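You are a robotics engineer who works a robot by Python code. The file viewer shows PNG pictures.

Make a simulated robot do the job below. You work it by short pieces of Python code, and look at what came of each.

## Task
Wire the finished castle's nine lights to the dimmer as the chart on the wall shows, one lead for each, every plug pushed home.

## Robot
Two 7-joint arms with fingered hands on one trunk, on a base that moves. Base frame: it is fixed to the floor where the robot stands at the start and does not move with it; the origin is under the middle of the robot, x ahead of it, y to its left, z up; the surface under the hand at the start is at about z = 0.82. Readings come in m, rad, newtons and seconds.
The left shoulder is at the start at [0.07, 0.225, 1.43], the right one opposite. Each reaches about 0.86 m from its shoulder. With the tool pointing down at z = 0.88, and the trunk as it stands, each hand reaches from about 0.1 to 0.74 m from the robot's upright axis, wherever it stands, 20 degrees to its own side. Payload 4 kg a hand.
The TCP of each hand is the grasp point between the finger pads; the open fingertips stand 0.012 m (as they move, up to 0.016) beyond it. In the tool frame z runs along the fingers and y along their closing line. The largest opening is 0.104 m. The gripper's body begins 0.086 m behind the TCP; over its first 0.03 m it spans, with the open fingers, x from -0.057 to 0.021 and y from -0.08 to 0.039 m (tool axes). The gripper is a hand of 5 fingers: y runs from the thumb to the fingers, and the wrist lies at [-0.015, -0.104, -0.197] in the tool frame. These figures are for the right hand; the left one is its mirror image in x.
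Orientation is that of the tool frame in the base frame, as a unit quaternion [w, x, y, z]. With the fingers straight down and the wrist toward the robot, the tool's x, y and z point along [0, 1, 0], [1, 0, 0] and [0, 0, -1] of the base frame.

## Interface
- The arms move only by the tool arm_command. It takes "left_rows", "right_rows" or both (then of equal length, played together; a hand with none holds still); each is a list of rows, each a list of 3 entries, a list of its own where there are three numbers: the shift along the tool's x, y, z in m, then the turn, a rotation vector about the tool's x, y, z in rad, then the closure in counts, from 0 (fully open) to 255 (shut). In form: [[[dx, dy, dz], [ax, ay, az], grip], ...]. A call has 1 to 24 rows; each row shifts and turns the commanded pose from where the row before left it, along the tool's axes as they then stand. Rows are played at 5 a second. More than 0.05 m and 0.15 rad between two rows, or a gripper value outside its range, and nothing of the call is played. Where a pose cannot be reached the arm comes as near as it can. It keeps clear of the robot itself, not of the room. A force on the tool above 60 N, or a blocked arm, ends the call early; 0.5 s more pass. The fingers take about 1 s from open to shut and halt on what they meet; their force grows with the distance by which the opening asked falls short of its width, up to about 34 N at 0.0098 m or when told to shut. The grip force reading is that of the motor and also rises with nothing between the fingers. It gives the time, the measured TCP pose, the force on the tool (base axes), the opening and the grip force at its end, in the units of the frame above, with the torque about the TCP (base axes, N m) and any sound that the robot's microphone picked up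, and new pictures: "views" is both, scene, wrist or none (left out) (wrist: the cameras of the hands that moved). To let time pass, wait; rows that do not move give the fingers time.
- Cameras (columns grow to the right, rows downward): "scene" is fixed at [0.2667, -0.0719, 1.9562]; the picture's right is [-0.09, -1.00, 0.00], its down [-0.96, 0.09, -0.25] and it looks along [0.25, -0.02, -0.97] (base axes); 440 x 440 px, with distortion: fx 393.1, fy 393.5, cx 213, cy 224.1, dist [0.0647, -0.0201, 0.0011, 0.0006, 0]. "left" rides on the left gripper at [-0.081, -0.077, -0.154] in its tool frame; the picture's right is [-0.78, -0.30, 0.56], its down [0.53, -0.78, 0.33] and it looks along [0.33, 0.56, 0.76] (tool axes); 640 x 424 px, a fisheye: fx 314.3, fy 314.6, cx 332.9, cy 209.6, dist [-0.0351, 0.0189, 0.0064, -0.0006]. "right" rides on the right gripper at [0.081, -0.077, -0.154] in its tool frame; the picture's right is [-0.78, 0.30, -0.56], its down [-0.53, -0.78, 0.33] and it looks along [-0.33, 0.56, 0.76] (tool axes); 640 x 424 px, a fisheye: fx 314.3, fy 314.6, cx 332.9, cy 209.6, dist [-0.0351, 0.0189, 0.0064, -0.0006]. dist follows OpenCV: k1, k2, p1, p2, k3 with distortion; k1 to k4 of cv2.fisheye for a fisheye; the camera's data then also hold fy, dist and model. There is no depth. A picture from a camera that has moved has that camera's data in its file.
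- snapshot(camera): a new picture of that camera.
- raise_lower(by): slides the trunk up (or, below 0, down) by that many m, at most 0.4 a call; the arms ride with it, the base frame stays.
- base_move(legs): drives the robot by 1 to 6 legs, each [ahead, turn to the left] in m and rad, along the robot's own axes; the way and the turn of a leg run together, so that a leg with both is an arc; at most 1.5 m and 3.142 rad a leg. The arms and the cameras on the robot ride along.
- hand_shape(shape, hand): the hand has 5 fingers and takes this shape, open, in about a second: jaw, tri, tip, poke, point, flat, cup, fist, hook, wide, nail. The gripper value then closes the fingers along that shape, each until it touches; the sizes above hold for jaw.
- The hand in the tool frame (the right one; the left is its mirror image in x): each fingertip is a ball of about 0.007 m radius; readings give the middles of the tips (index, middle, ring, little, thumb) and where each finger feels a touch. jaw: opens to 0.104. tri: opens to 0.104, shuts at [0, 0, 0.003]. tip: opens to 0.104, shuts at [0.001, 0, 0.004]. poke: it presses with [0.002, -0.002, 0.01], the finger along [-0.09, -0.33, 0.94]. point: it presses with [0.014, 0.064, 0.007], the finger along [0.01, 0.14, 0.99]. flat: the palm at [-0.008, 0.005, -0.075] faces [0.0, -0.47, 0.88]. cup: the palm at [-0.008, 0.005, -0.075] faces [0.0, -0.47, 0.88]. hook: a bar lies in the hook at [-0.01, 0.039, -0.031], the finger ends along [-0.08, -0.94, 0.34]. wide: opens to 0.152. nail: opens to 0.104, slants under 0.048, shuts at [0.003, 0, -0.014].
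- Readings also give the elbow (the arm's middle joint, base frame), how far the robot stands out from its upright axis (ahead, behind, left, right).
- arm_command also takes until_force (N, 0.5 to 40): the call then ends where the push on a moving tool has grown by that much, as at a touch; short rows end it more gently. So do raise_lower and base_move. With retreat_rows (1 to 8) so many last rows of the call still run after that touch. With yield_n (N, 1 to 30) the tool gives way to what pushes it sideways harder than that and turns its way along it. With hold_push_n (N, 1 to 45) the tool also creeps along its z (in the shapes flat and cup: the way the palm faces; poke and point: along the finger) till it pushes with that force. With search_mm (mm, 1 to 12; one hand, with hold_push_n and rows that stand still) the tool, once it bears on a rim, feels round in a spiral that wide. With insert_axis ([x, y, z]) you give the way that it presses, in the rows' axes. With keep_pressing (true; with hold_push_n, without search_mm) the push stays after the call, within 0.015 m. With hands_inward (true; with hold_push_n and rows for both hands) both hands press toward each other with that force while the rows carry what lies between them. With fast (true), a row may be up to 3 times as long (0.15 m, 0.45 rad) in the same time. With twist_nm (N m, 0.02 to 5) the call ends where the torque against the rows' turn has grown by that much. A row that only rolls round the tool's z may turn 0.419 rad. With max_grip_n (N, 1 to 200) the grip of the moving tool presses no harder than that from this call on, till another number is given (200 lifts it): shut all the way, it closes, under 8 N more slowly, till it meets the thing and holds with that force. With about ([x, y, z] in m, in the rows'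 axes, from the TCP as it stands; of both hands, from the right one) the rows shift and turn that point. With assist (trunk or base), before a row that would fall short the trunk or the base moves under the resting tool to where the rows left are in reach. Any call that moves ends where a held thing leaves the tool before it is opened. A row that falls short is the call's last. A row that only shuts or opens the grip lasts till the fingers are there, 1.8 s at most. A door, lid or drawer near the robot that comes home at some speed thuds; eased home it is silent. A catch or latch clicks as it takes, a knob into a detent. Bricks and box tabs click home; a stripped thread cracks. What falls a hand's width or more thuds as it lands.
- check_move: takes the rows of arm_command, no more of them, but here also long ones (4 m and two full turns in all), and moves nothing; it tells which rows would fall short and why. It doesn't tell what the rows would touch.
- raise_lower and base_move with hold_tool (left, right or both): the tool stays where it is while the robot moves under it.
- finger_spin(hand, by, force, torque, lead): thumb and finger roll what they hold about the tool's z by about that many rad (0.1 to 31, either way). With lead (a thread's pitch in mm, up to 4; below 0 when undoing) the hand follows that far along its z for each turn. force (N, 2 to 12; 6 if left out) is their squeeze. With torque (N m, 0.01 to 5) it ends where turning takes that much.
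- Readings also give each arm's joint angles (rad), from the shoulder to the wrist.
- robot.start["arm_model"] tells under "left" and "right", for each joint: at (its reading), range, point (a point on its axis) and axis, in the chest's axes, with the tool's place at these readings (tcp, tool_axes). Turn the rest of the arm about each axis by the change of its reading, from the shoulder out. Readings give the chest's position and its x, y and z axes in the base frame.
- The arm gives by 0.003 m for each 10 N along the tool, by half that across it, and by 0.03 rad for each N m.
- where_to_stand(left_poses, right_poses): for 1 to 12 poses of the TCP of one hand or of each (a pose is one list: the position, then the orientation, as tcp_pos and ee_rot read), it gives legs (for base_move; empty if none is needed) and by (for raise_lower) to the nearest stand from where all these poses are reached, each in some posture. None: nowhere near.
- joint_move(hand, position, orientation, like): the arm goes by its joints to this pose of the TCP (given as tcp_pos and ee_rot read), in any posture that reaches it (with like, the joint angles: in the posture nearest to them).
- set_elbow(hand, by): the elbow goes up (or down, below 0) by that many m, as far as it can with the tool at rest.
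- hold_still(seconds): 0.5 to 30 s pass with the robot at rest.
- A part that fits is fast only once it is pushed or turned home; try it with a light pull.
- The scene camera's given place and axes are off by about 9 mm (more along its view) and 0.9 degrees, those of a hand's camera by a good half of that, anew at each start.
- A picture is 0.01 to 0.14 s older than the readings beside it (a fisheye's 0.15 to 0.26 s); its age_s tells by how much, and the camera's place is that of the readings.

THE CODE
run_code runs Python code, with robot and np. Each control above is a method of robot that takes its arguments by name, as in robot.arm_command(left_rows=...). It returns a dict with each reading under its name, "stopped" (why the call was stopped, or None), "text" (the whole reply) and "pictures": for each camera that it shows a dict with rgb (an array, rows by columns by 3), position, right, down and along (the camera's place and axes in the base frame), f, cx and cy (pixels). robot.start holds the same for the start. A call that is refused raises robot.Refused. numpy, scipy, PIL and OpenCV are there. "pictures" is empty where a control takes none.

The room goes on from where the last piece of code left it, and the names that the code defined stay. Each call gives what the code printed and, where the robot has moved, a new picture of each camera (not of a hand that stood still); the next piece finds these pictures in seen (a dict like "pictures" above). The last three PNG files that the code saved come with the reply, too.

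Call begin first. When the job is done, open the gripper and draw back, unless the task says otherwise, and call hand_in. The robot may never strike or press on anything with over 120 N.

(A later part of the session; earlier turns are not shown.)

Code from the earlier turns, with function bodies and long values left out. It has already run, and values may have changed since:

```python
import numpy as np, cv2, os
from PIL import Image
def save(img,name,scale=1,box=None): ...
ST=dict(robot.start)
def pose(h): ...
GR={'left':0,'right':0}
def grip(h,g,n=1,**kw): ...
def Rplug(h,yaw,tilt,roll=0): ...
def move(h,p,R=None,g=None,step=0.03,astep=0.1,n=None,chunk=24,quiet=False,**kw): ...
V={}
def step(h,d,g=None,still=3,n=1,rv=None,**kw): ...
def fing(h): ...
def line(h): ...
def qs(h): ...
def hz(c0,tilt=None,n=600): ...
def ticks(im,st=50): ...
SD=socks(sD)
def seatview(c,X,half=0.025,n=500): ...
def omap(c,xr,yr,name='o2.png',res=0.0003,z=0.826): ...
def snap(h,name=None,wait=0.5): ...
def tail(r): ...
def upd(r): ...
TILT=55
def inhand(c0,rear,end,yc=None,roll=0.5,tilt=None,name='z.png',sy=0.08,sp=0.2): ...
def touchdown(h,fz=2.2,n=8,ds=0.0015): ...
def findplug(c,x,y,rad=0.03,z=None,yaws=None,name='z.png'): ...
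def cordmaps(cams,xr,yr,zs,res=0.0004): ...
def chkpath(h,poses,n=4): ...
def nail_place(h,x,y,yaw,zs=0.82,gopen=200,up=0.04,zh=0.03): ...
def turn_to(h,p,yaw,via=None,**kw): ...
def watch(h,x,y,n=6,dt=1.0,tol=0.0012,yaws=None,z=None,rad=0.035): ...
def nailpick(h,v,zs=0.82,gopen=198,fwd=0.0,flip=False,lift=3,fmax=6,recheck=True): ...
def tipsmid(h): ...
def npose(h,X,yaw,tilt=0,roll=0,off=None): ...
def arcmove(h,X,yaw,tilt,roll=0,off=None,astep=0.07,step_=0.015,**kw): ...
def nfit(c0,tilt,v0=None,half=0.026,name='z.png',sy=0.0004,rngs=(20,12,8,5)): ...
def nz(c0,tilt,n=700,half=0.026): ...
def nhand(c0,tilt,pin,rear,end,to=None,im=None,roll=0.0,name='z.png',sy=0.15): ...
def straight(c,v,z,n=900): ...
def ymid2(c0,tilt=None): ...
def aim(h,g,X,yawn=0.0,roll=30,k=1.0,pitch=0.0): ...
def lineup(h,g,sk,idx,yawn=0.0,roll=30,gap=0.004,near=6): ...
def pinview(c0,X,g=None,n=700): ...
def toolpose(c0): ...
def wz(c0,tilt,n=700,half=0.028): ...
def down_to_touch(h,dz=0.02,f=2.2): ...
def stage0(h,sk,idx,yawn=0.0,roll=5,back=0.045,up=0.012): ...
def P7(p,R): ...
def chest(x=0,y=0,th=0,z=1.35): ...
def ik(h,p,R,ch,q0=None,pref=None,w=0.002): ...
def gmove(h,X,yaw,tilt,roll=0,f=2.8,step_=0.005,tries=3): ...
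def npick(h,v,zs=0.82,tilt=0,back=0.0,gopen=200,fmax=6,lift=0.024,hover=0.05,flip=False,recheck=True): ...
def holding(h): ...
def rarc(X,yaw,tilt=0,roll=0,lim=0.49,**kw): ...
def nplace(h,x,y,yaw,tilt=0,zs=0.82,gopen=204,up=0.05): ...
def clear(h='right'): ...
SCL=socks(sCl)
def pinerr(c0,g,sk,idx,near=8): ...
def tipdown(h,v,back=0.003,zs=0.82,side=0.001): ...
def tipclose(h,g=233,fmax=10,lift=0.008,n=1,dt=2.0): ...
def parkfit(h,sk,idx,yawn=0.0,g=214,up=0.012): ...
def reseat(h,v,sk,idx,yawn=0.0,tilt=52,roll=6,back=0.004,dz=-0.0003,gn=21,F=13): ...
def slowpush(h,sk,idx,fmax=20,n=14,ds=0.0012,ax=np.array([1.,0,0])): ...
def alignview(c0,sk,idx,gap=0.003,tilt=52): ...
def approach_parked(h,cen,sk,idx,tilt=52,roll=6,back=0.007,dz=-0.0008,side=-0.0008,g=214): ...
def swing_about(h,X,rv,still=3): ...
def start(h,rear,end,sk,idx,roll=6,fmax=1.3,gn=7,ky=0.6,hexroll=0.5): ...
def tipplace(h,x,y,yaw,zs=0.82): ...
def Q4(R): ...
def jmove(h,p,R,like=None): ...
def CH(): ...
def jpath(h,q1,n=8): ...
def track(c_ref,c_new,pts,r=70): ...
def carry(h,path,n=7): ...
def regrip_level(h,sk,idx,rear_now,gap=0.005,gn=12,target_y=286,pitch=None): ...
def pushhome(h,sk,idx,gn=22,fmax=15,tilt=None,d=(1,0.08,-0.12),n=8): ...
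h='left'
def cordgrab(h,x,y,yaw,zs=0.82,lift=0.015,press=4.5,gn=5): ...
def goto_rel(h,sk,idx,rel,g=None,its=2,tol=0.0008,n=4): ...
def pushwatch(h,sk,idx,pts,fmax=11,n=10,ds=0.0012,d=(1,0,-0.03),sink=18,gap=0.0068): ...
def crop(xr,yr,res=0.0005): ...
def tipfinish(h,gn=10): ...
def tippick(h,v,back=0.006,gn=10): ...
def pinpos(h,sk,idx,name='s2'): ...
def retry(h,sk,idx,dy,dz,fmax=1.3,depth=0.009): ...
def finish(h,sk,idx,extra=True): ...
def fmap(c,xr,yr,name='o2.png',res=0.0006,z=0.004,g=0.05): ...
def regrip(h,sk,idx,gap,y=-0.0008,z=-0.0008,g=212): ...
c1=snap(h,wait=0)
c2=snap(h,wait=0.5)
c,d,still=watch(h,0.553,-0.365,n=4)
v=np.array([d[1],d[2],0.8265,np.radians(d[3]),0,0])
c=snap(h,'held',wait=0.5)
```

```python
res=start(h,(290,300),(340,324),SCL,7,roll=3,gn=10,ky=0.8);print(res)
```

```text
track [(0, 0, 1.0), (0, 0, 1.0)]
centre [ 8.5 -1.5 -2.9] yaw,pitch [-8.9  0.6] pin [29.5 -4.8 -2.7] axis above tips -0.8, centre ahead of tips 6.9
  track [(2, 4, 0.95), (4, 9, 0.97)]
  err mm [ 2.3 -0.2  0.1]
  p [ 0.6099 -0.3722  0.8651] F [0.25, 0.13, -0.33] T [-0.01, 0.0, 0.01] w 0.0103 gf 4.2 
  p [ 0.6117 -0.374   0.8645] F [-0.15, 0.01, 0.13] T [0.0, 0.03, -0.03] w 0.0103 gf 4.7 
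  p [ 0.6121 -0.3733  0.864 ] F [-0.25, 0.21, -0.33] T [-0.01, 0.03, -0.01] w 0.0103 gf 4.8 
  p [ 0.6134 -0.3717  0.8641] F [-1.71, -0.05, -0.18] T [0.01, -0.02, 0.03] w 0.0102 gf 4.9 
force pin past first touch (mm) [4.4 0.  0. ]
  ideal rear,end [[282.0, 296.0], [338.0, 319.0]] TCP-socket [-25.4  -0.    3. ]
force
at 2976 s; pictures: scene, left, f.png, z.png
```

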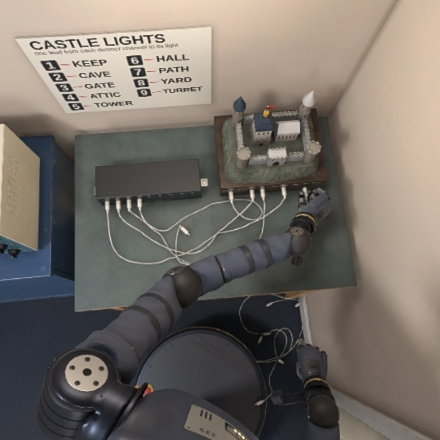

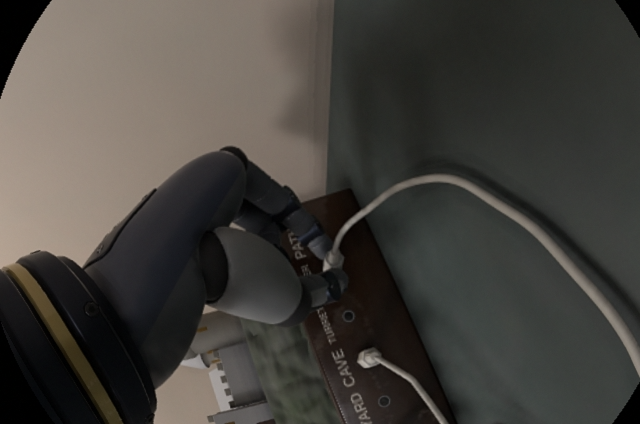

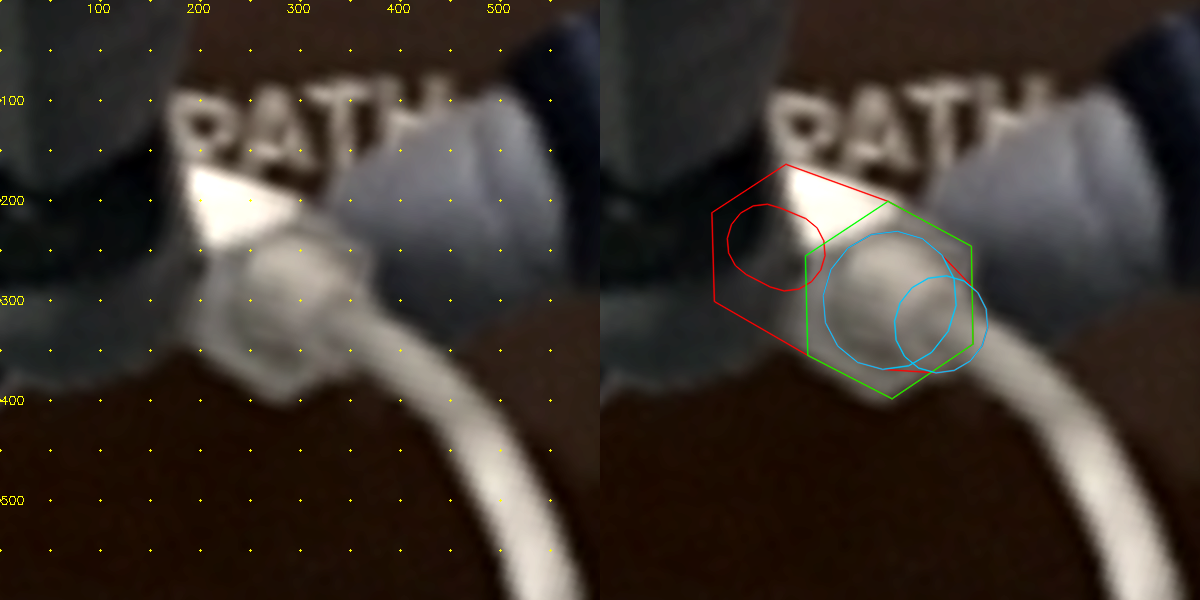

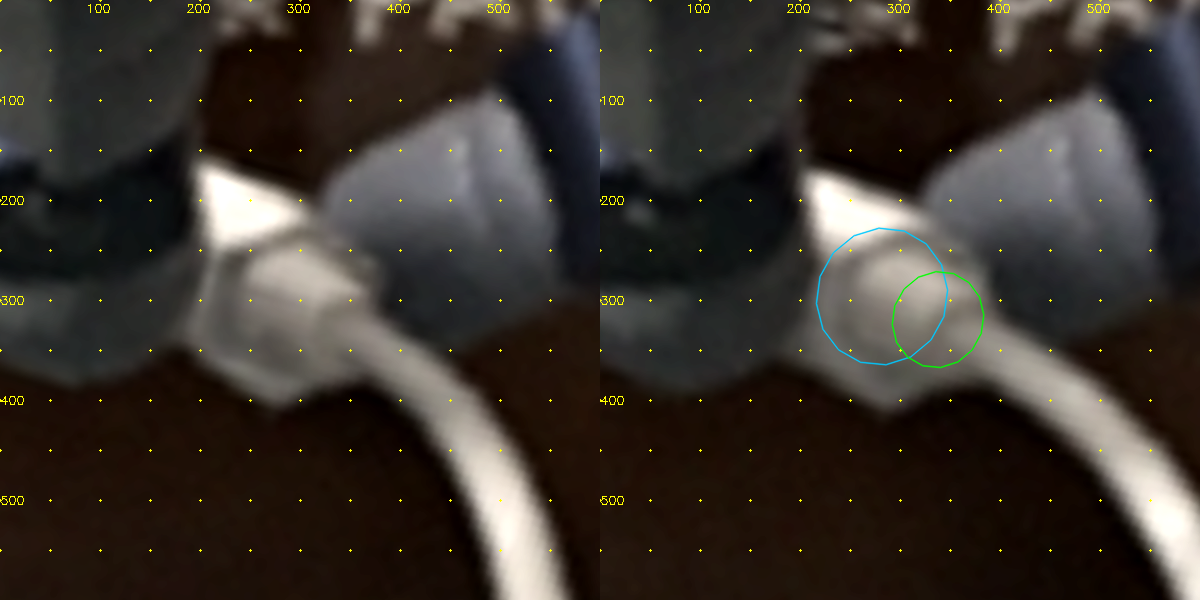

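```python
def pushwatch(h,sk,idx,pts,fmax=11.5,n=16,ds=0.0013,d=(1,0.02,0.0),sink=34,gap=0.0065):
    d=np.array(d,float);ref=snap(h,wait=0);ims=[alignview(ref,sk,idx,gap,TILT)];ok=False;done=0;dy=0
    for i in range(n):
        dz=np.clip(dy*0.00005-done,-0.0006,0.0006);done+=dz
        step(h,d*ds+[0,0,dz],still=2);line(h);ok='snap' in ST['heard']
        c=snap(h,'s7',wait=0)
        if ok or ST['stopped'] or ST[h+'_mean force'][0]<-fmax or abs(ST[h+'_mean force'][2])>2.6: break
        q=track(ref,c,pts,r=45);dy=(q[0][1]-pts[0][1])-0.2*(q[0][0]-pts[0][0])
        if abs(dy)>sink: print('  shifted',dy);break
    ims.append(alignview(c,sk,idx,0 if ok else gap-0.002,TILT));save(np.hstack(ims),'n.png');print('snap',ok);return ok
ok=pushwatch(h,SCL,7,[(303,308),(362,332)])
if ok: finish(h,SCL,7)
```

```text
ideal rear,end [[303.0, 302.0], [361.0, 326.0]] TCP-socket [-25.3   0.1   2.9]
  p [ 0.615  -0.3736  0.8648] F [-2.2, -0.22, -0.16] T [0.03, -0.02, -0.03] w 0.0101 gf 5.8 
  track [(2, 10, 0.97), (1, 11, 0.98)]
  p [ 0.6149 -0.3734  0.8659] F [-2.07, -0.7, -0.29] T [0.03, -0.01, -0.04] w 0.0099 gf 9.3 
  track [(-5, 10, 0.95), (-6, 11, 0.96)]
  p [ 0.6169 -0.3736  0.8671] F [-3.85, -0.76, -0.16] T [-0.01, 0.06, -0.01] w 0.0089 gf 10.0 
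  track [(-4, 16, 0.93), (-5, 18, 0.94)]
  p [ 0.6178 -0.3741  0.866 ] F [-4.75, -0.16, 0.15] T [0.0, -0.02, -0.01] w 0.009 gf 9.6 
  track [(-2, 15, 0.95), (0, 14, 0.97)]
  p [ 0.617  -0.3746  0.8653] F [-5.21, -1.0, -0.09] T [0.0, 0.03, -0.02] w 0.0097 gf 10.0 
  track [(16, 25, 0.95), (23, 25, 0.96)]
  p [ 0.6192 -0.3746  0.8654] F [-6.99, -0.85, 0.29] T [0.02, 0.03, -0.02] w 0.0096 gf 9.7 
  track [(15, 19, 0.94), (16, 10, 0.93)]
  p [ 0.6197 -0.3748  0.8655] F [-6.97, -0.74, 0.62] T [0.0, 0.03, -0.07] w 0.0091 gf 10.0 
  track [(10, 15, 0.89), (8, 4, 0.89)]
  p [ 0.6246 -0.3762  0.8689] F [-3.84, -1.49, 2.92] T [-0.01, 0.01, -0.02] w 0.0063 gf 5.0 
  ideal rear,end [[308.0, 396.0], [369.0, 425.0]] TCP-socket [-16.6  -2.1   7.4]
snap False
at 2992 s; pictures: scene, left, n.png
```

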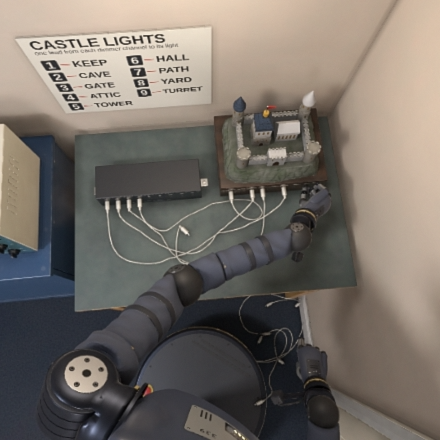

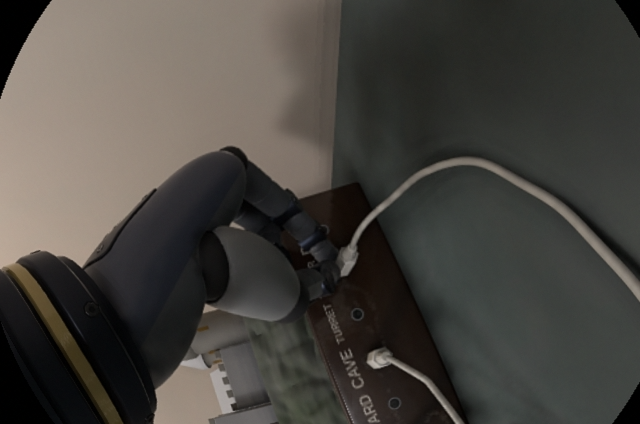

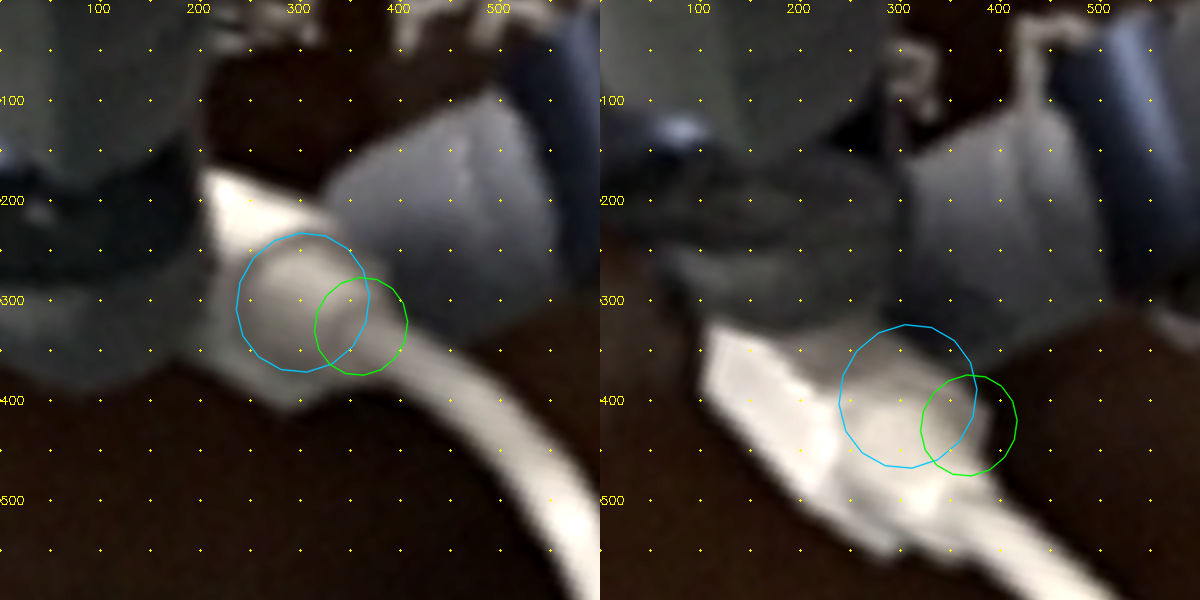

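```python
def unstick(h,sk,idx,gap=0.003,roll=2,y=0.0003,z=-0.0005):
    step(h,[-0.004,0.001,0.006],n=3,still=2);line(h)
    step(h,[-0.005,0,0.002],g=211,n=2,still=3);line(h)
    move(h,pose(h)[0],Rplug(h,0,TILT,roll),quiet=True,astep=0.05)
    c=goto_rel(h,sk,idx,[-(gap+0.0216),y,0.009],its=1)
    c=goto_rel(h,sk,idx,[-(gap+0.0216),y,z]);im=alignview(c,sk,idx,gap,TILT);save(im,'z.png');return im
im=unstick(h,SCL,7)
```

```text
p [ 0.6205 -0.3725  0.8704] F [0.57, -1.1, 1.45] T [-0.03, -0.01, -0.01] w 0.0049 gf 9.8 stopped in row 5 (left hand): the held thing left the tool; the commanded pose is now the measured one
  p [ 0.6164 -0.3719  0.8734] F [-0.05, -0.13, -0.04] T [0.0, 0.03, 0.01] w 0.0192 gf 0.1 
  p [ 0.6162 -0.3733  0.8706] F [-0.07, 0.22, 0.07] T [0.0, 0.02, -0.02] w 0.0192 gf 0.1 
  p [ 0.6149 -0.372   0.8604] F [-0.42, 0.01, 0.35] T [0.01, -0.02, -0.02] w 0.0192 gf 0.1 
  p [ 0.6162 -0.3733  0.8607] F [0.15, -0.32, -0.17] T [-0.01, -0.02, 0.01] w 0.0192 gf 0.0 
  ideal rear,end [[286.0, 237.0], [362.0, 255.0]] TCP-socket [-24.9   0.   -0.6]
at 3004 s; pictures: scene, left, z.png
```

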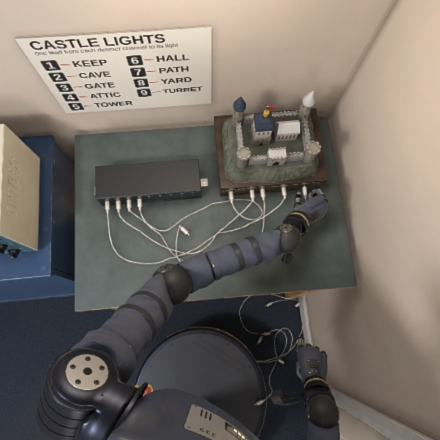

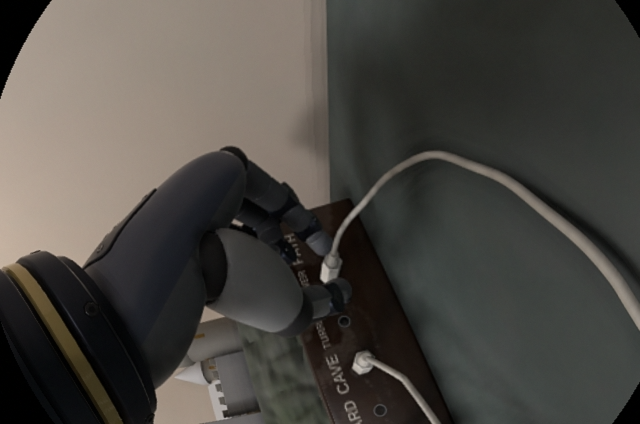

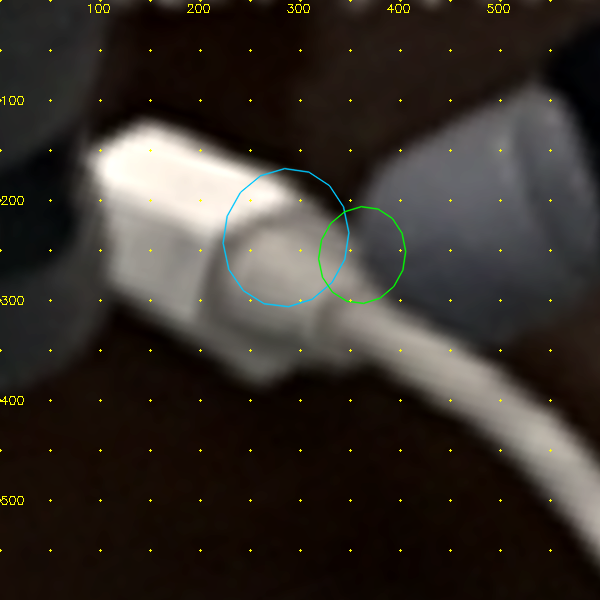

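```python
def closepush(h,sk,idx,pts,gap,lift=0.002,gn=12,fwd=0.0015):
    step(h,[fwd,0,0],still=2)
    grip(h,226,2,max_grip_n=gn);grip(h,238,2);line(h)
    c=snap(h,wait=0);im=ticks(hz(c)[0])
    grip(h,255,3);line(h);fing(h)
    if not holding(h): save(np.hstack([im,ticks(hz(snap(h,wait=0))[0])]),'z.png');return False
    step(h,[0,0,lift],n=2,still=2);line(h)
    ok=pushwatch(h,sk,idx,pts,gap=gap,fmax=12)
    if ok: finish(h,sk,idx)
    return ok
ok=closepush(h,SCL,7,[(292,280),(365,300)],0.0025)
```

```text
p [ 0.6156 -0.373   0.8617] F [0.89, -0.59, 1.13] T [0.02, -0.05, -0.03] w 0.0107 gf 11.7 
  p [ 0.6155 -0.3729  0.8617] F [2.14, -0.99, 2.25] T [0.0, -0.02, -0.01] w 0.0101 gf 12.2 
  w 0.0101 gf 12.2 idx [-0.0023, 0.0112, 0.0043] th [-0.0007, -0.0096, 0.002] touch [[-0.0021, 0.0071, 0.0032], None, None, None, [-0.0008, -0.0043, 0.0032]] F [2.14, -0.99, 2.25]
  p [ 0.6156 -0.3731  0.8626] F [0.79, -0.63, -0.03] T [0.04, -0.01, -0.03] w 0.0101 gf 11.5 
  ideal rear,end [[292.0, 276.0], [368.0, 296.0]] TCP-socket [-24.3   0.3   1.8]
  p [ 0.6156 -0.3732  0.8627] F [0.37, -0.51, 0.13] T [-0.01, 0.04, -0.04] w 0.0102 gf 11.9 
  track [(3, -4, 0.98), (3, -10, 0.98)]
  p [ 0.6158 -0.3735  0.8627] F [-1.92, -1.9, 0.09] T [-0.02, 0.0, -0.05] w 0.0107 gf 11.9 
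  track [(4, -2, 0.97), (3, -9, 0.99)]
  p [ 0.6161 -0.3735  0.8626] F [-4.68, -1.13, 0.08] T [-0.01, 0.04, -0.03] w 0.011 gf 12.4 
  track [(2, -5, 0.96), (8, -9, 0.99)]
  p [ 0.6178 -0.3734  0.8625] F [-6.67, -0.21, -0.18] T [0.06, 0.03, -0.03] w 0.0103 gf 12.2 
  track [(0, -8, 0.95), (5, -14, 0.99)]
  p [ 0.618  -0.3736  0.8627] F [-6.91, -0.32, -0.28] T [0.01, 0.05, -0.01] w 0.0104 gf 12.2 
  track [(1, -12, 0.95), (8, -19, 0.96)]
  p [ 0.617  -0.373   0.8636] F [-8.07, -0.24, -0.37] T [0.01, -0.01, 0.03] w 0.0112 gf 12.5 
  track [(3, -14, 0.95), (8, -22, 0.95)]
  p [ 0.6195 -0.3725  0.8632] F [-8.27, -0.33, -0.17] T [0.01, 0.01, -0.04] w 0.0112 gf 11.5 
  track [(0, -20, 0.96), (7, -26, 0.97)]
  p [ 0.6219 -0.3731  0.8619] F [-7.25, -0.35, -0.18] T [0.02, 0.05, 0.01] w 0.0112 gf 12.0 
  track [(1, -19, 0.95), (9, -23, 0.97)]
  p [ 0.6222 -0.3735  0.8622] F [-8.68, -0.23, 0.27] T [-0.04, 0.01, 0.0] w 0.0113 gf 11.9 
  track [(4, -20, 0.94), (11, -27, 0.97)]
  p [ 0.6227 -0.374   0.8632] F [-9.67, 0.91, 1.12] T [0.0, 0.02, 0.01] w 0.0115 gf 12.6 
  track [(4, -19, 0.92), (18, -24, 0.96)]
  p [ 0.6232 -0.374   0.8633] F [-11.39, 0.94, 0.97] T [0.01, 0.02, 0.01] w 0.0114 gf 12.3 
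  track [(6, -18, 0.92), (15, -26, 0.92)]
  p [ 0.6213 -0.3751  0.8642] F [-12.09, 0.67, 1.63] T [-0.01, 0.03, 0.02] w 0.0114 gf 11.5 
  ideal rear,end [[308.0, 300.0], [387.0, 322.0]] TCP-socket [-16.9  -1.3   2.5]
snap False
at 3032 s; pictures: scene, left, n.png
```

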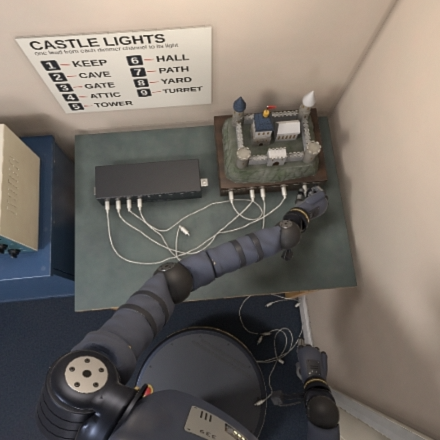

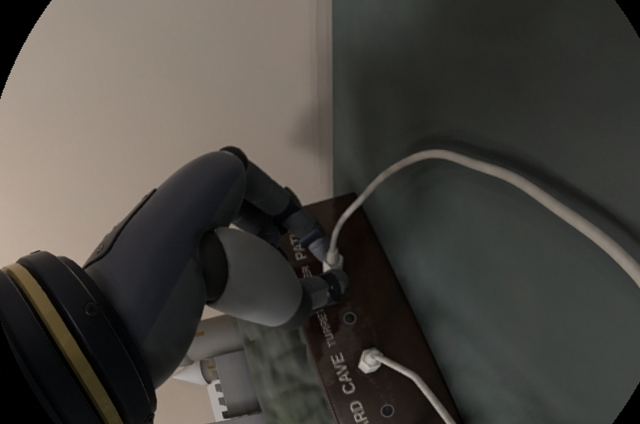

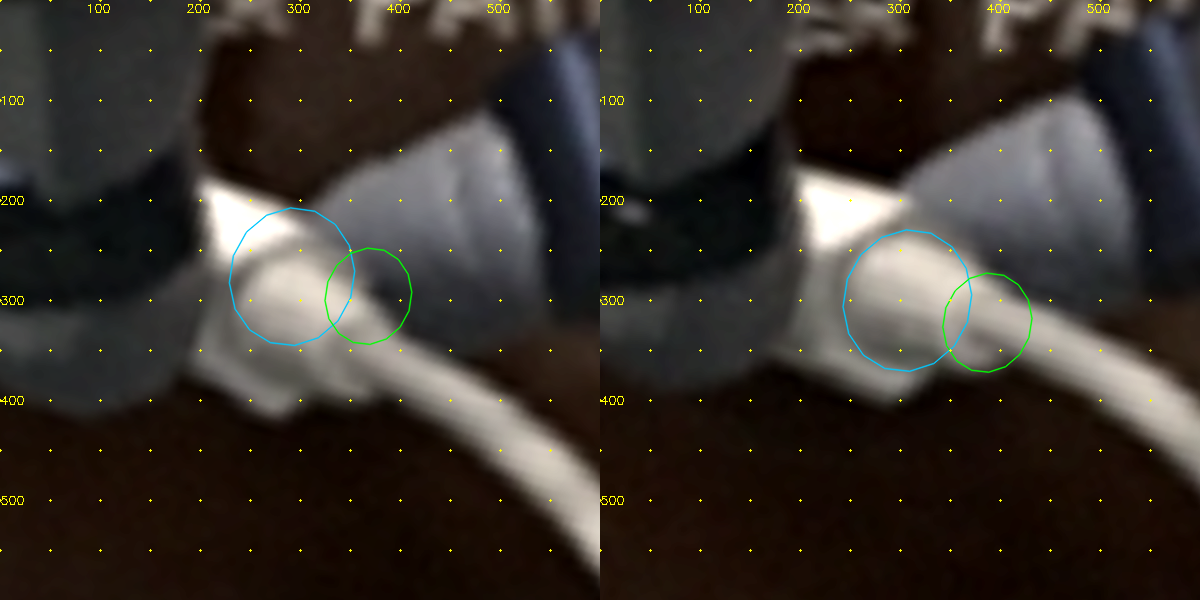

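```python
HEARD=[]
_snap_old=snap
def snap(h,name=None,wait=0.5):
    if wait: upd(robot.hold_still(seconds=wait))
    r=robot.snapshot(camera=h)
    for ln in r.get('text','').split('\n'):
        if 'heard' in ln: print('!! (at picture)',ln);ST['heard']+=ln
    c=dict(r['pictures'][h])
    if h!='scene':
        c['tcp'],c['Rt']=pose(h); c['q']=ST[h+'_joint angles']; c['tips']=np.array(ST[h+'_fingertips']); c['touch']=ST.get(h+'_touch')
    c['hand']=h
    if name: V[name]=c
    return c
step(h,[-0.005,0,0],n=2,still=2);line(h)
for i in range(6):
    step(h,[-0.0013,0,0],still=2);line(h)
    if ST[h+'_mean force'][0]>3.2: break
c=snap(h,wait=0);save(alignview(c,SCL,7,0,TILT),'z.png')
```

```text
p [ 0.6223 -0.3728  0.8639] F [-6.6, -1.06, 0.67] T [0.01, 0.02, -0.02] w 0.0119 gf 11.3 
  p [ 0.6221 -0.3727  0.8637] F [-4.55, -0.84, 1.47] T [-0.01, 0.03, -0.03] w 0.0119 gf 11.7 
  p [ 0.6218 -0.3725  0.8639] F [-3.36, -2.13, -0.81] T [-0.04, 0.01, -0.03] w 0.0119 gf 12.4 
  p [ 0.6215 -0.3723  0.8636] F [-1.65, -1.87, -0.23] T [-0.03, 0.0, -0.06] w 0.0124 gf 12.3 
  p [ 0.6212 -0.3724  0.8635] F [0.71, -1.65, 0.11] T [0.01, -0.02, -0.05] w 0.0123 gf 11.6 
  p [ 0.622  -0.3737  0.8626] F [2.81, -1.08, 0.45] T [-0.04, -0.02, -0.02] w 0.0119 gf 12.0 
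  p [ 0.6205 -0.3724  0.8634] F [4.0, -1.74, 0.5] T [-0.05, -0.02, 0.0] w 0.0102 gf 12.0 
  ideal rear,end [[305.0, 279.0], [383.0, 298.0]] TCP-socket [-19.7   0.1   1.7]
at 3042 s; pictures: scene, z.png
```

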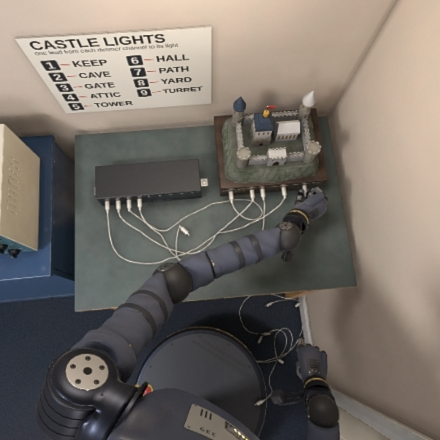

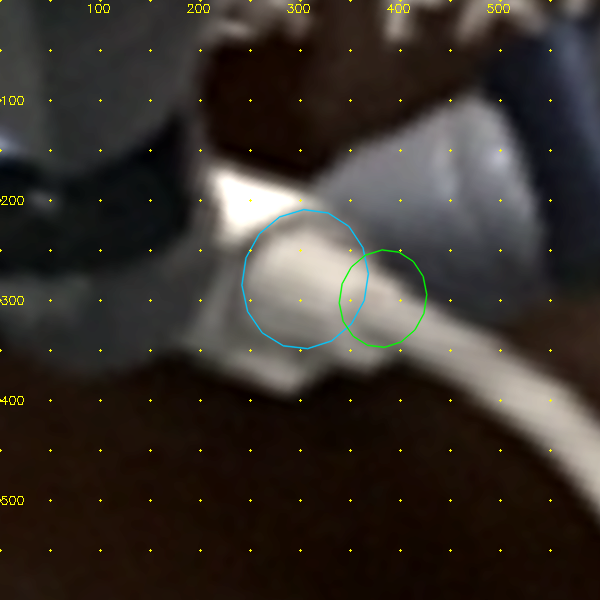

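```python
step(h,[0.008,0,0],n=4,still=2);line(h)
step(h,[-0.005,0,0],n=2,still=2);line(h)
step(h,[0,0,0],g=212,still=3)
move(h,pose(h)[0]+[-0.004,0,0.03],step=0.008,quiet=True);move(h,pose(h)[0]+[-0.03,0,0.015],step=0.015,quiet=True)
c=snap(h,'s9');save(seatview(c,SCL[7]),'z.png')
move(h,[0.52,-0.15,0.93],Rplug(h,0,20,0),step=0.035,astep=0.13,quiet=True)
upd(robot.raise_lower(by=0.06,hold_tool='left'))
upd(robot.hand_shape(shape='nail',hand=h));GR[h]=200
arcmove(h,[0.55,0.02,0.90],40,0,astep=0.13,step_=0.03);clear(h)
c,d,still=watch(h,0.54,-0.01,n=4);omap(c,(0.45,0.6),(-0.08,0.08),res=0.0003)
```

```text
p [ 0.6223 -0.3738  0.8624] F [-5.16, -0.29, 0.57] T [0.03, 0.01, -0.06] w 0.0104 gf 12.9 
  p [ 0.6219 -0.3733  0.8622] F [-0.5, -1.73, 1.36] T [0.0, -0.02, -0.06] w 0.0108 gf 11.7 
   left elbow [0.3178, 0.3594, 1.1392] wrist [0.497 0.111 1.084] cam [0.44  0.028 1.041] tcp [0.551 0.022 0.887]
  t 3063 match 0.78 0.5450 -0.0100 42
  t 3064 match 0.78 0.5450 -0.0100 42
at 3065 s; pictures: scene, right, left, z.png, o2.png
```

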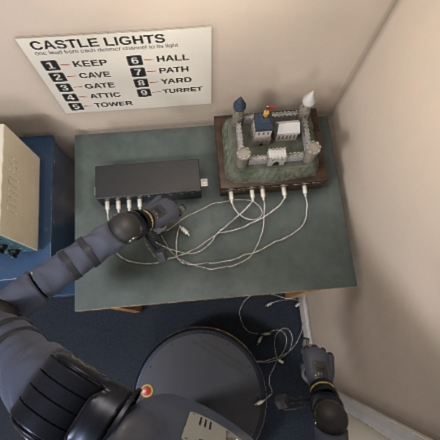

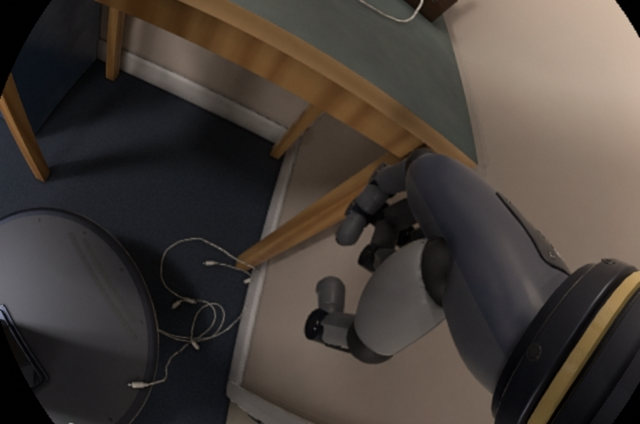

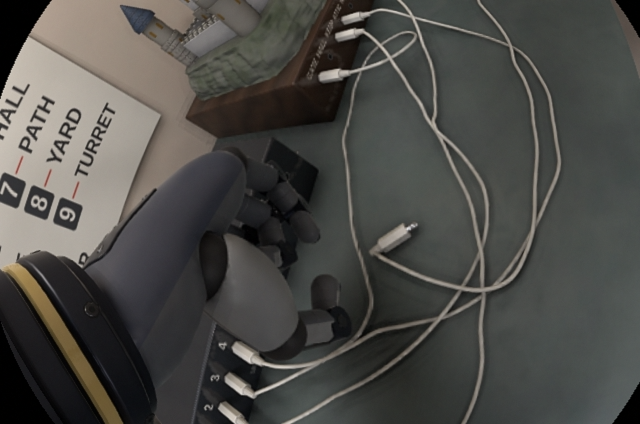

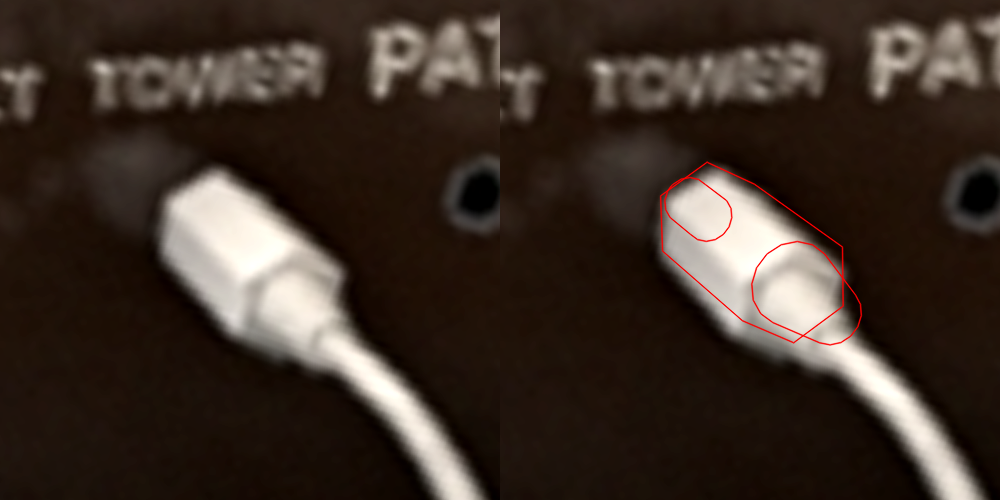

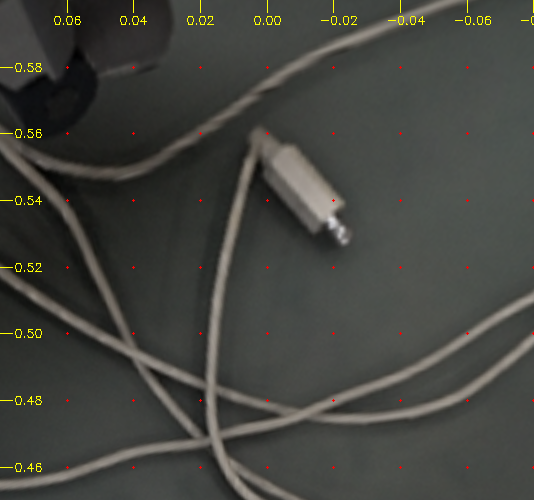

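```python
v=np.array([d[1],d[2],0.8265,np.radians(42),0,0])
print(chkpath(h,[([0.545,-0.01,0.83],Rplug(h,42,0)),([0.54,-0.015,0.84],Rplug(h,100,0)),([0.535,-0.02,0.83],Rplug(h,160,0))],n=5)[:200])
ok=npick(h,v,hover=0.05);print(ok)
if ok:
    arcmove(h,[0.53,-0.02,0.85],100,0,astep=0.1);arcmove(h,[0.53,-0.025,0.848],160,0,astep=0.1);clear(h);print(holding(h))
    nplace(h,0.53,-0.025,160)
    arcmove(h,[0.51,-0.01,0.91],70,0,astep=0.14,step_=0.03)
    upd(robot.hand_shape(shape='tip',hand=h));GR[h]=206
    move(h,[0.495,-0.005,0.90],Rplug(h,-10,35,10),g=206,step=0.025,astep=0.13,quiet=True);clear(h)
    c,d,still=watch(h,0.53,-0.025,n=4);omap(c,(0.45,0.6),(-0.1,0.06),res=0.0003)
```

```text
every row is in reach
left fingertips at the last pose, as now bent (base frame): [[0.544, -0.004, 0.843], [0.526, -0.021, 0.876], [0.51, -0.018, 0.885], [0.499, -0.016, 0.891], [0.531, -0.038, 0.844]
  recheck [ 0.7952  0.544  -0.01   42.    ]
  p [ 0.5472 -0.0086  0.8148] F [-0.17, -0.25, 1.09] T [0.0, 0.01, 0.01] w 0.0228 gf 0.1 
  touch None
  tips [ 0.5568 -0.0242  0.8295] [0.5324 0.0045 0.8303] out [0.513, 0.27, 0.506, 0.422]
  p [ 0.5465 -0.0083  0.8126] F [0.44, 0.51, 2.89] T [0.03, 0.06, -0.02] w 0.0069 gf 6.1 
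  p [ 0.5471 -0.008   0.836 ] F [0.03, -0.19, 0.1] T [-0.02, 0.01, -0.01] w 0.0064 gf 6.2 
  w 0.0064 gf 6.2 idx [-0.0041, 0.0089, -0.0131] th [-0.0034, -0.0126, -0.0159] touch [[-0.003, 0.004, -0.0119], None, None, None, [-0.0042, -0.0075, -0.0131]] F [0.03, -0.19, 0.1]
True
   left elbow [0.259, 0.1012, 1.0303] wrist [ 0.477 -0.118  1.032] cam [ 0.576 -0.125  0.988] tcp [ 0.526 -0.024  0.835]
True
   left elbow [0.3772, 0.3692, 1.2028] wrist [0.41  0.083 1.085] cam [0.354 0.082 0.992] tcp [ 0.495 -0.006  0.899]
  t 3108 match 0.88 0.5415 -0.0250 -18
  t 3110 match 0.88 0.5415 -0.0250 -18
at 3111 s; pictures: scene, left, n.png, o2.png
```

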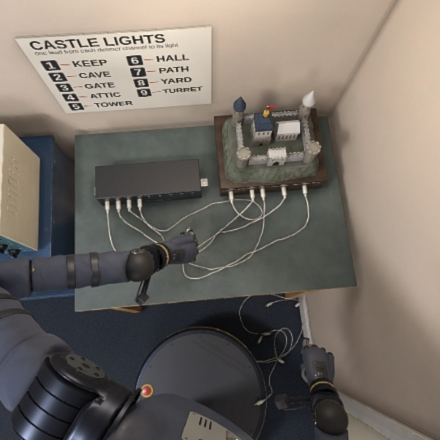

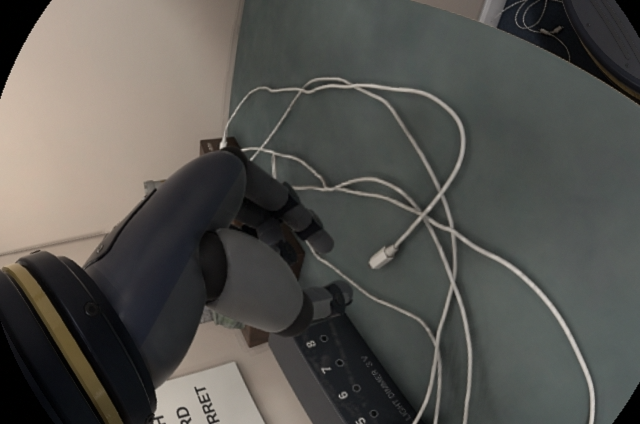

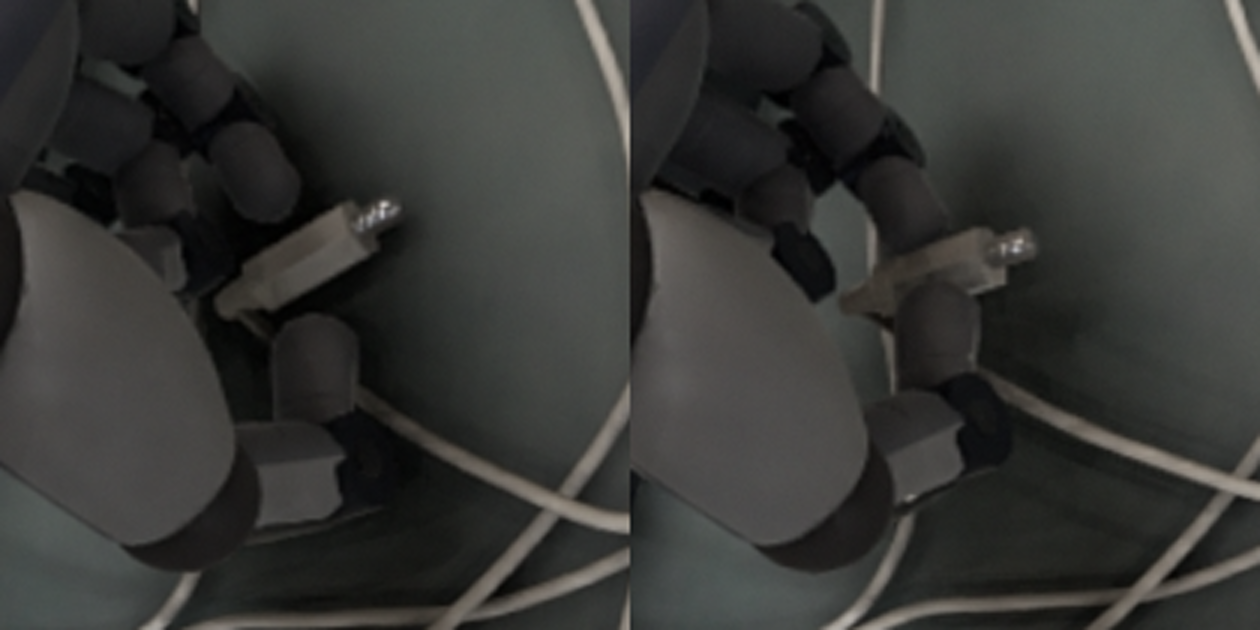

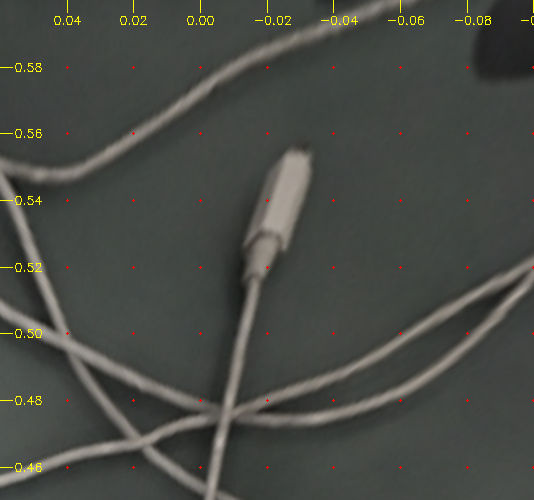

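```python
def tippick(h,v,back=0.006,gn=10,side=0.003):
    ok=tipdown(h,v,back=back,side=side)
    if not ok and (pose(h)[0][2]>0.8325 or ST['short']): return False
    if np.linalg.norm(ST[h+'_mean force'])<2.3: touchdown(h,2.6,n=3,ds=0.001)
    return tipfinish(h,gn)
v=np.array([d[1],d[2],0.8265,np.radians(d[3]),0,0])
if tippick(h,v):
    carry(h,[([0.535,-0.015,0.875],Rplug(h,-12,52,4)),(SD[4]+[-0.058,0,0.014],Rplug(h,0,TILT,4))]);clear(h)
    grip(h,255,3);c=snap(h,'held',wait=0.5);save(ticks(hz(c)[0]),'z.png')
```

```text
plug [ 0.5368 -0.0212  0.8265] [-20.4   0.   28.6] n [28] med 0.85
  p [ 0.5282 -0.0143  0.8308] F [-0.13, 0.39, 0.21] T [0.0, -0.04, 0.01] w 0.0182 gf 0.0 
  p [ 0.5283 -0.0143  0.8309] F [-0.04, -0.2, 0.36] T [-0.02, -0.02, -0.01] w 0.0182 gf 0.0 
  p [ 0.5296 -0.0152  0.8279] F [0.08, 0.07, 1.19] T [0.02, 0.01, 0.02] w 0.0213 gf 0.1 
  p [ 0.5295 -0.0152  0.828 ] F [0.02, -0.12, 2.88] T [0.02, -0.03, -0.01] w 0.0221 gf 0.0 
  tips [ 0.5253 -0.032   0.8262] [0.5383 0.0005 0.8277] [[-0.0027, 0.0181, 0.0127], None, None, None, [-0.0041, -0.0209, 0.0126]]
  p [ 0.5288 -0.0168  0.8293] F [-0.27, -0.66, 3.6] T [-0.03, 0.0, 0.04] w 0.0118 gf 10.4 
  p [ 0.5286 -0.0134  0.8383] F [-0.14, -0.01, 0.13] T [0.04, -0.01, 0.0] w 0.0116 gf 4.4 
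  w 0.0116 gf 4.4 idx [-0.0007, 0.0106, 0.0031] th [-0.0005, -0.0123, 0.0021] touch [[-0.0023, 0.0051, 0.0043], None, None, None, [-0.0021, -0.0067, 0.0044]] F [-0.14, -0.01, 0.13]
  w 0.0116 gf 5.0 idx [-0.0007, 0.0106, 0.0031] th [-0.0005, -0.0123, 0.0021] touch [[-0.0023, 0.0046, 0.0033], None, None, None, [-0.0018, -0.006, 0.0036]] F [0.01, 0.14, 0.1]
[-0.468, 0.881, -0.222, 1.824, -0.529, -0.257, 0.113]
   left elbow [0.2682, 0.3967, 1.1525] wrist [0.428 0.174 1.005] cam [0.408 0.154 0.9  ] tcp [0.582 0.08  0.874]
at 3138 s; pictures: scene, left, f.png, n.png, z.png
```

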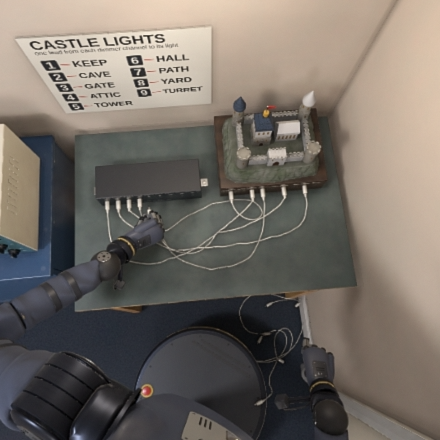

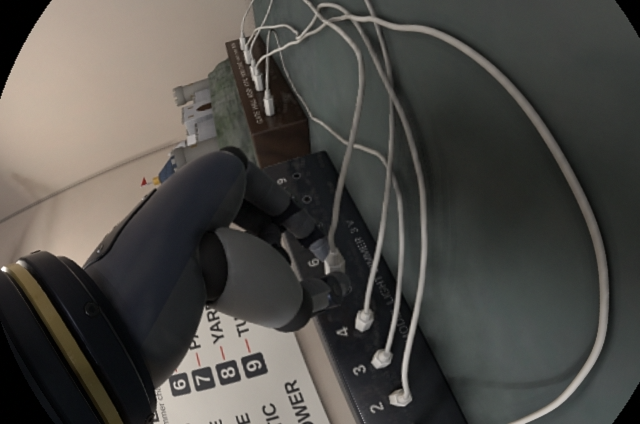

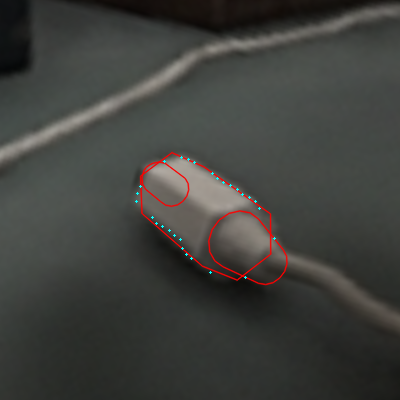

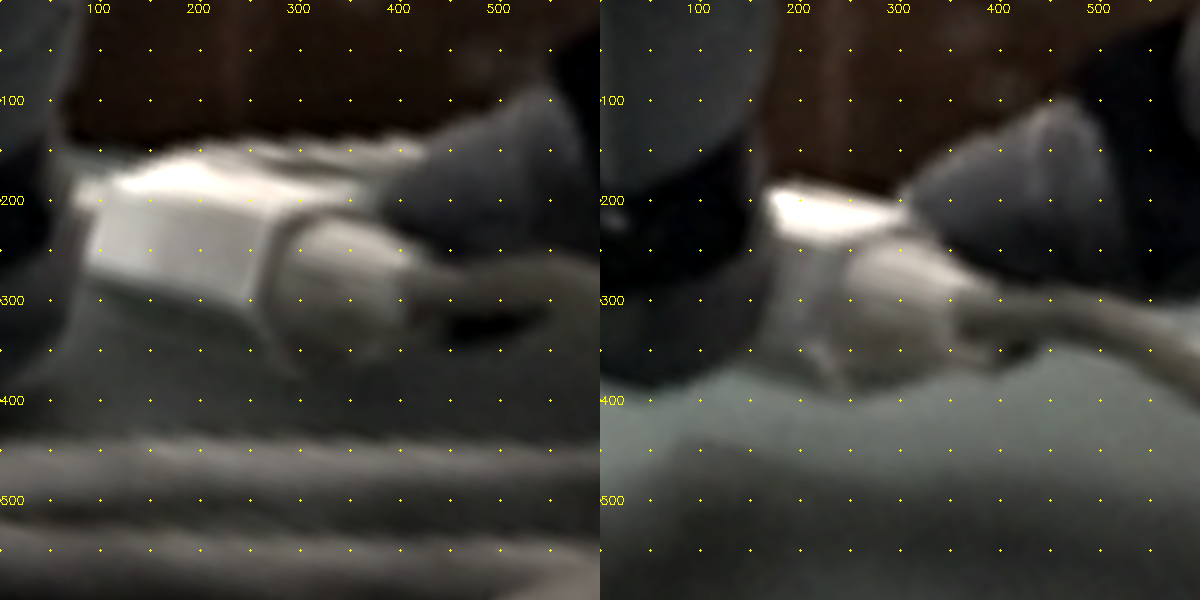

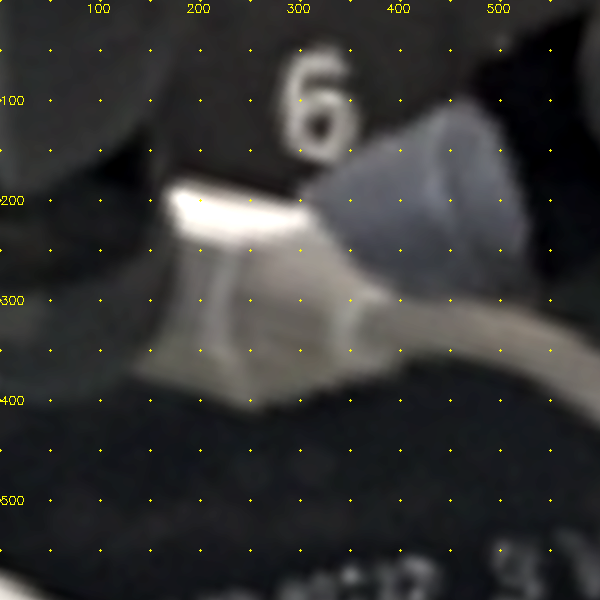

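```python
res=start(h,(290,308),(366,326),SD,4,roll=4,gn=10,hexroll=0.8);q,c=pinpos(h,SD,4);print(q)
if q[0]>0.0024:
    save(np.array(Image.open('z.png')),'f.png')
    ok=pushwatch(h,SD,4,[(290,310),(366,328)],fmax=5.5,sink=24,d=(1,0.05,-0.08))
    if not ok and holding(h): regrip(h,SD,4,0.0045,y=-0.001,z=0.0007)
```

```text
track [(0, 0, 1.0), (-1, -1, 0.99)]
centre [ 7.7  0.6 -3.7] yaw,pitch [-1.  -1.4] pin [29.   0.2 -4.2] axis above tips -1.6, centre ahead of tips 6.0
  track [(1, 0, 0.99), (1, 1, 0.98)]
  err mm [ 2.4  0.1 -1.5]
  err mm [-0.1 -0.3 -0.6]
  p [0.611  0.0782 0.8624] F [0.22, -0.11, -0.51] T [0.01, -0.01, 0.0] w 0.0116 gf 4.7 
  p [0.6122 0.0784 0.8636] F [-0.27, -0.21, -0.18] T [-0.02, -0.03, 0.05] w 0.0116 gf 4.0 
  p [0.613  0.0774 0.864 ] F [0.23, -0.08, -0.4] T [0.01, -0.01, 0.0] w 0.0116 gf 4.9 
  p [0.6149 0.0779 0.865 ] F [-0.85, -0.41, -0.15] T [0.0, -0.05, 0.0] w 0.0118 gf 3.8 
  p [0.6156 0.0779 0.8645] F [-1.95, -0.5, -0.05] T [0.0, 0.01, 0.0] w 0.0107 gf 4.9 
force pin past first touch (mm) [ 4.9 -0.2 -0.3]
  ideal rear,end [[267.0, 304.0], [341.0, 322.0]] TCP-socket [-24.1  -1.9   3.2]
[ 0.0047 -0.001  -0.0004]
  ideal rear,end [[293.0, 307.0], [371.0, 325.0]] TCP-socket [-24.   -1.8   3.1]
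  p [0.6161 0.0782 0.8636] F [-2.08, -0.58, -0.24] T [-0.01, 0.01, -0.04] w 0.0112 gf 4.5 
  track [(5, 4, 0.94), (21, 28, 0.92)]
  p [0.6166 0.0766 0.8637] F [-3.46, -0.1, 0.25] T [0.01, 0.01, 0.05] w 0.0109 gf 10.0 
  track [(10, 20, 0.95), (18, 33, 0.94)]
  p [0.6178 0.0782 0.8637] F [-4.45, -0.25, -0.07] T [0.01, 0.03, 0.0] w 0.0109 gf 10.6 
  track [(11, 19, 0.95), (15, 26, 0.92)]
  p [0.6183 0.0783 0.864 ] F [-4.63, -0.19, 0.0] T [-0.01, 0.02, 0.02] w 0.0109 gf 9.7 
  track [(11, 19, 0.95), (15, 24, 0.93)]
  p [0.619  0.0785 0.8651] F [-6.27, -0.39, 0.13] T [-0.04, 0.0, -0.01] w 0.0101 gf 10.1 
  ideal rear,end [[299.0, 318.0], [377.0, 337.0]] TCP-socket [-20.7  -2.1   3.5]
snap False
  p [0.6191 0.0781 0.8649] F [-3.2, -0.53, 0.66] T [-0.01, 0.01, -0.01] w 0.0094 gf 10.3 
  p [0.6133 0.0793 0.8614] F [0.12, -0.34, 0.01] T [-0.02, -0.03, -0.01] w 0.016 gf 0.0 
  ideal rear,end [[281.0, 257.0], [356.0, 272.0]] TCP-socket [-25.9  -0.6   0.6]
at 3168 s; pictures: scene, left, f.png, n.png, z.png
```

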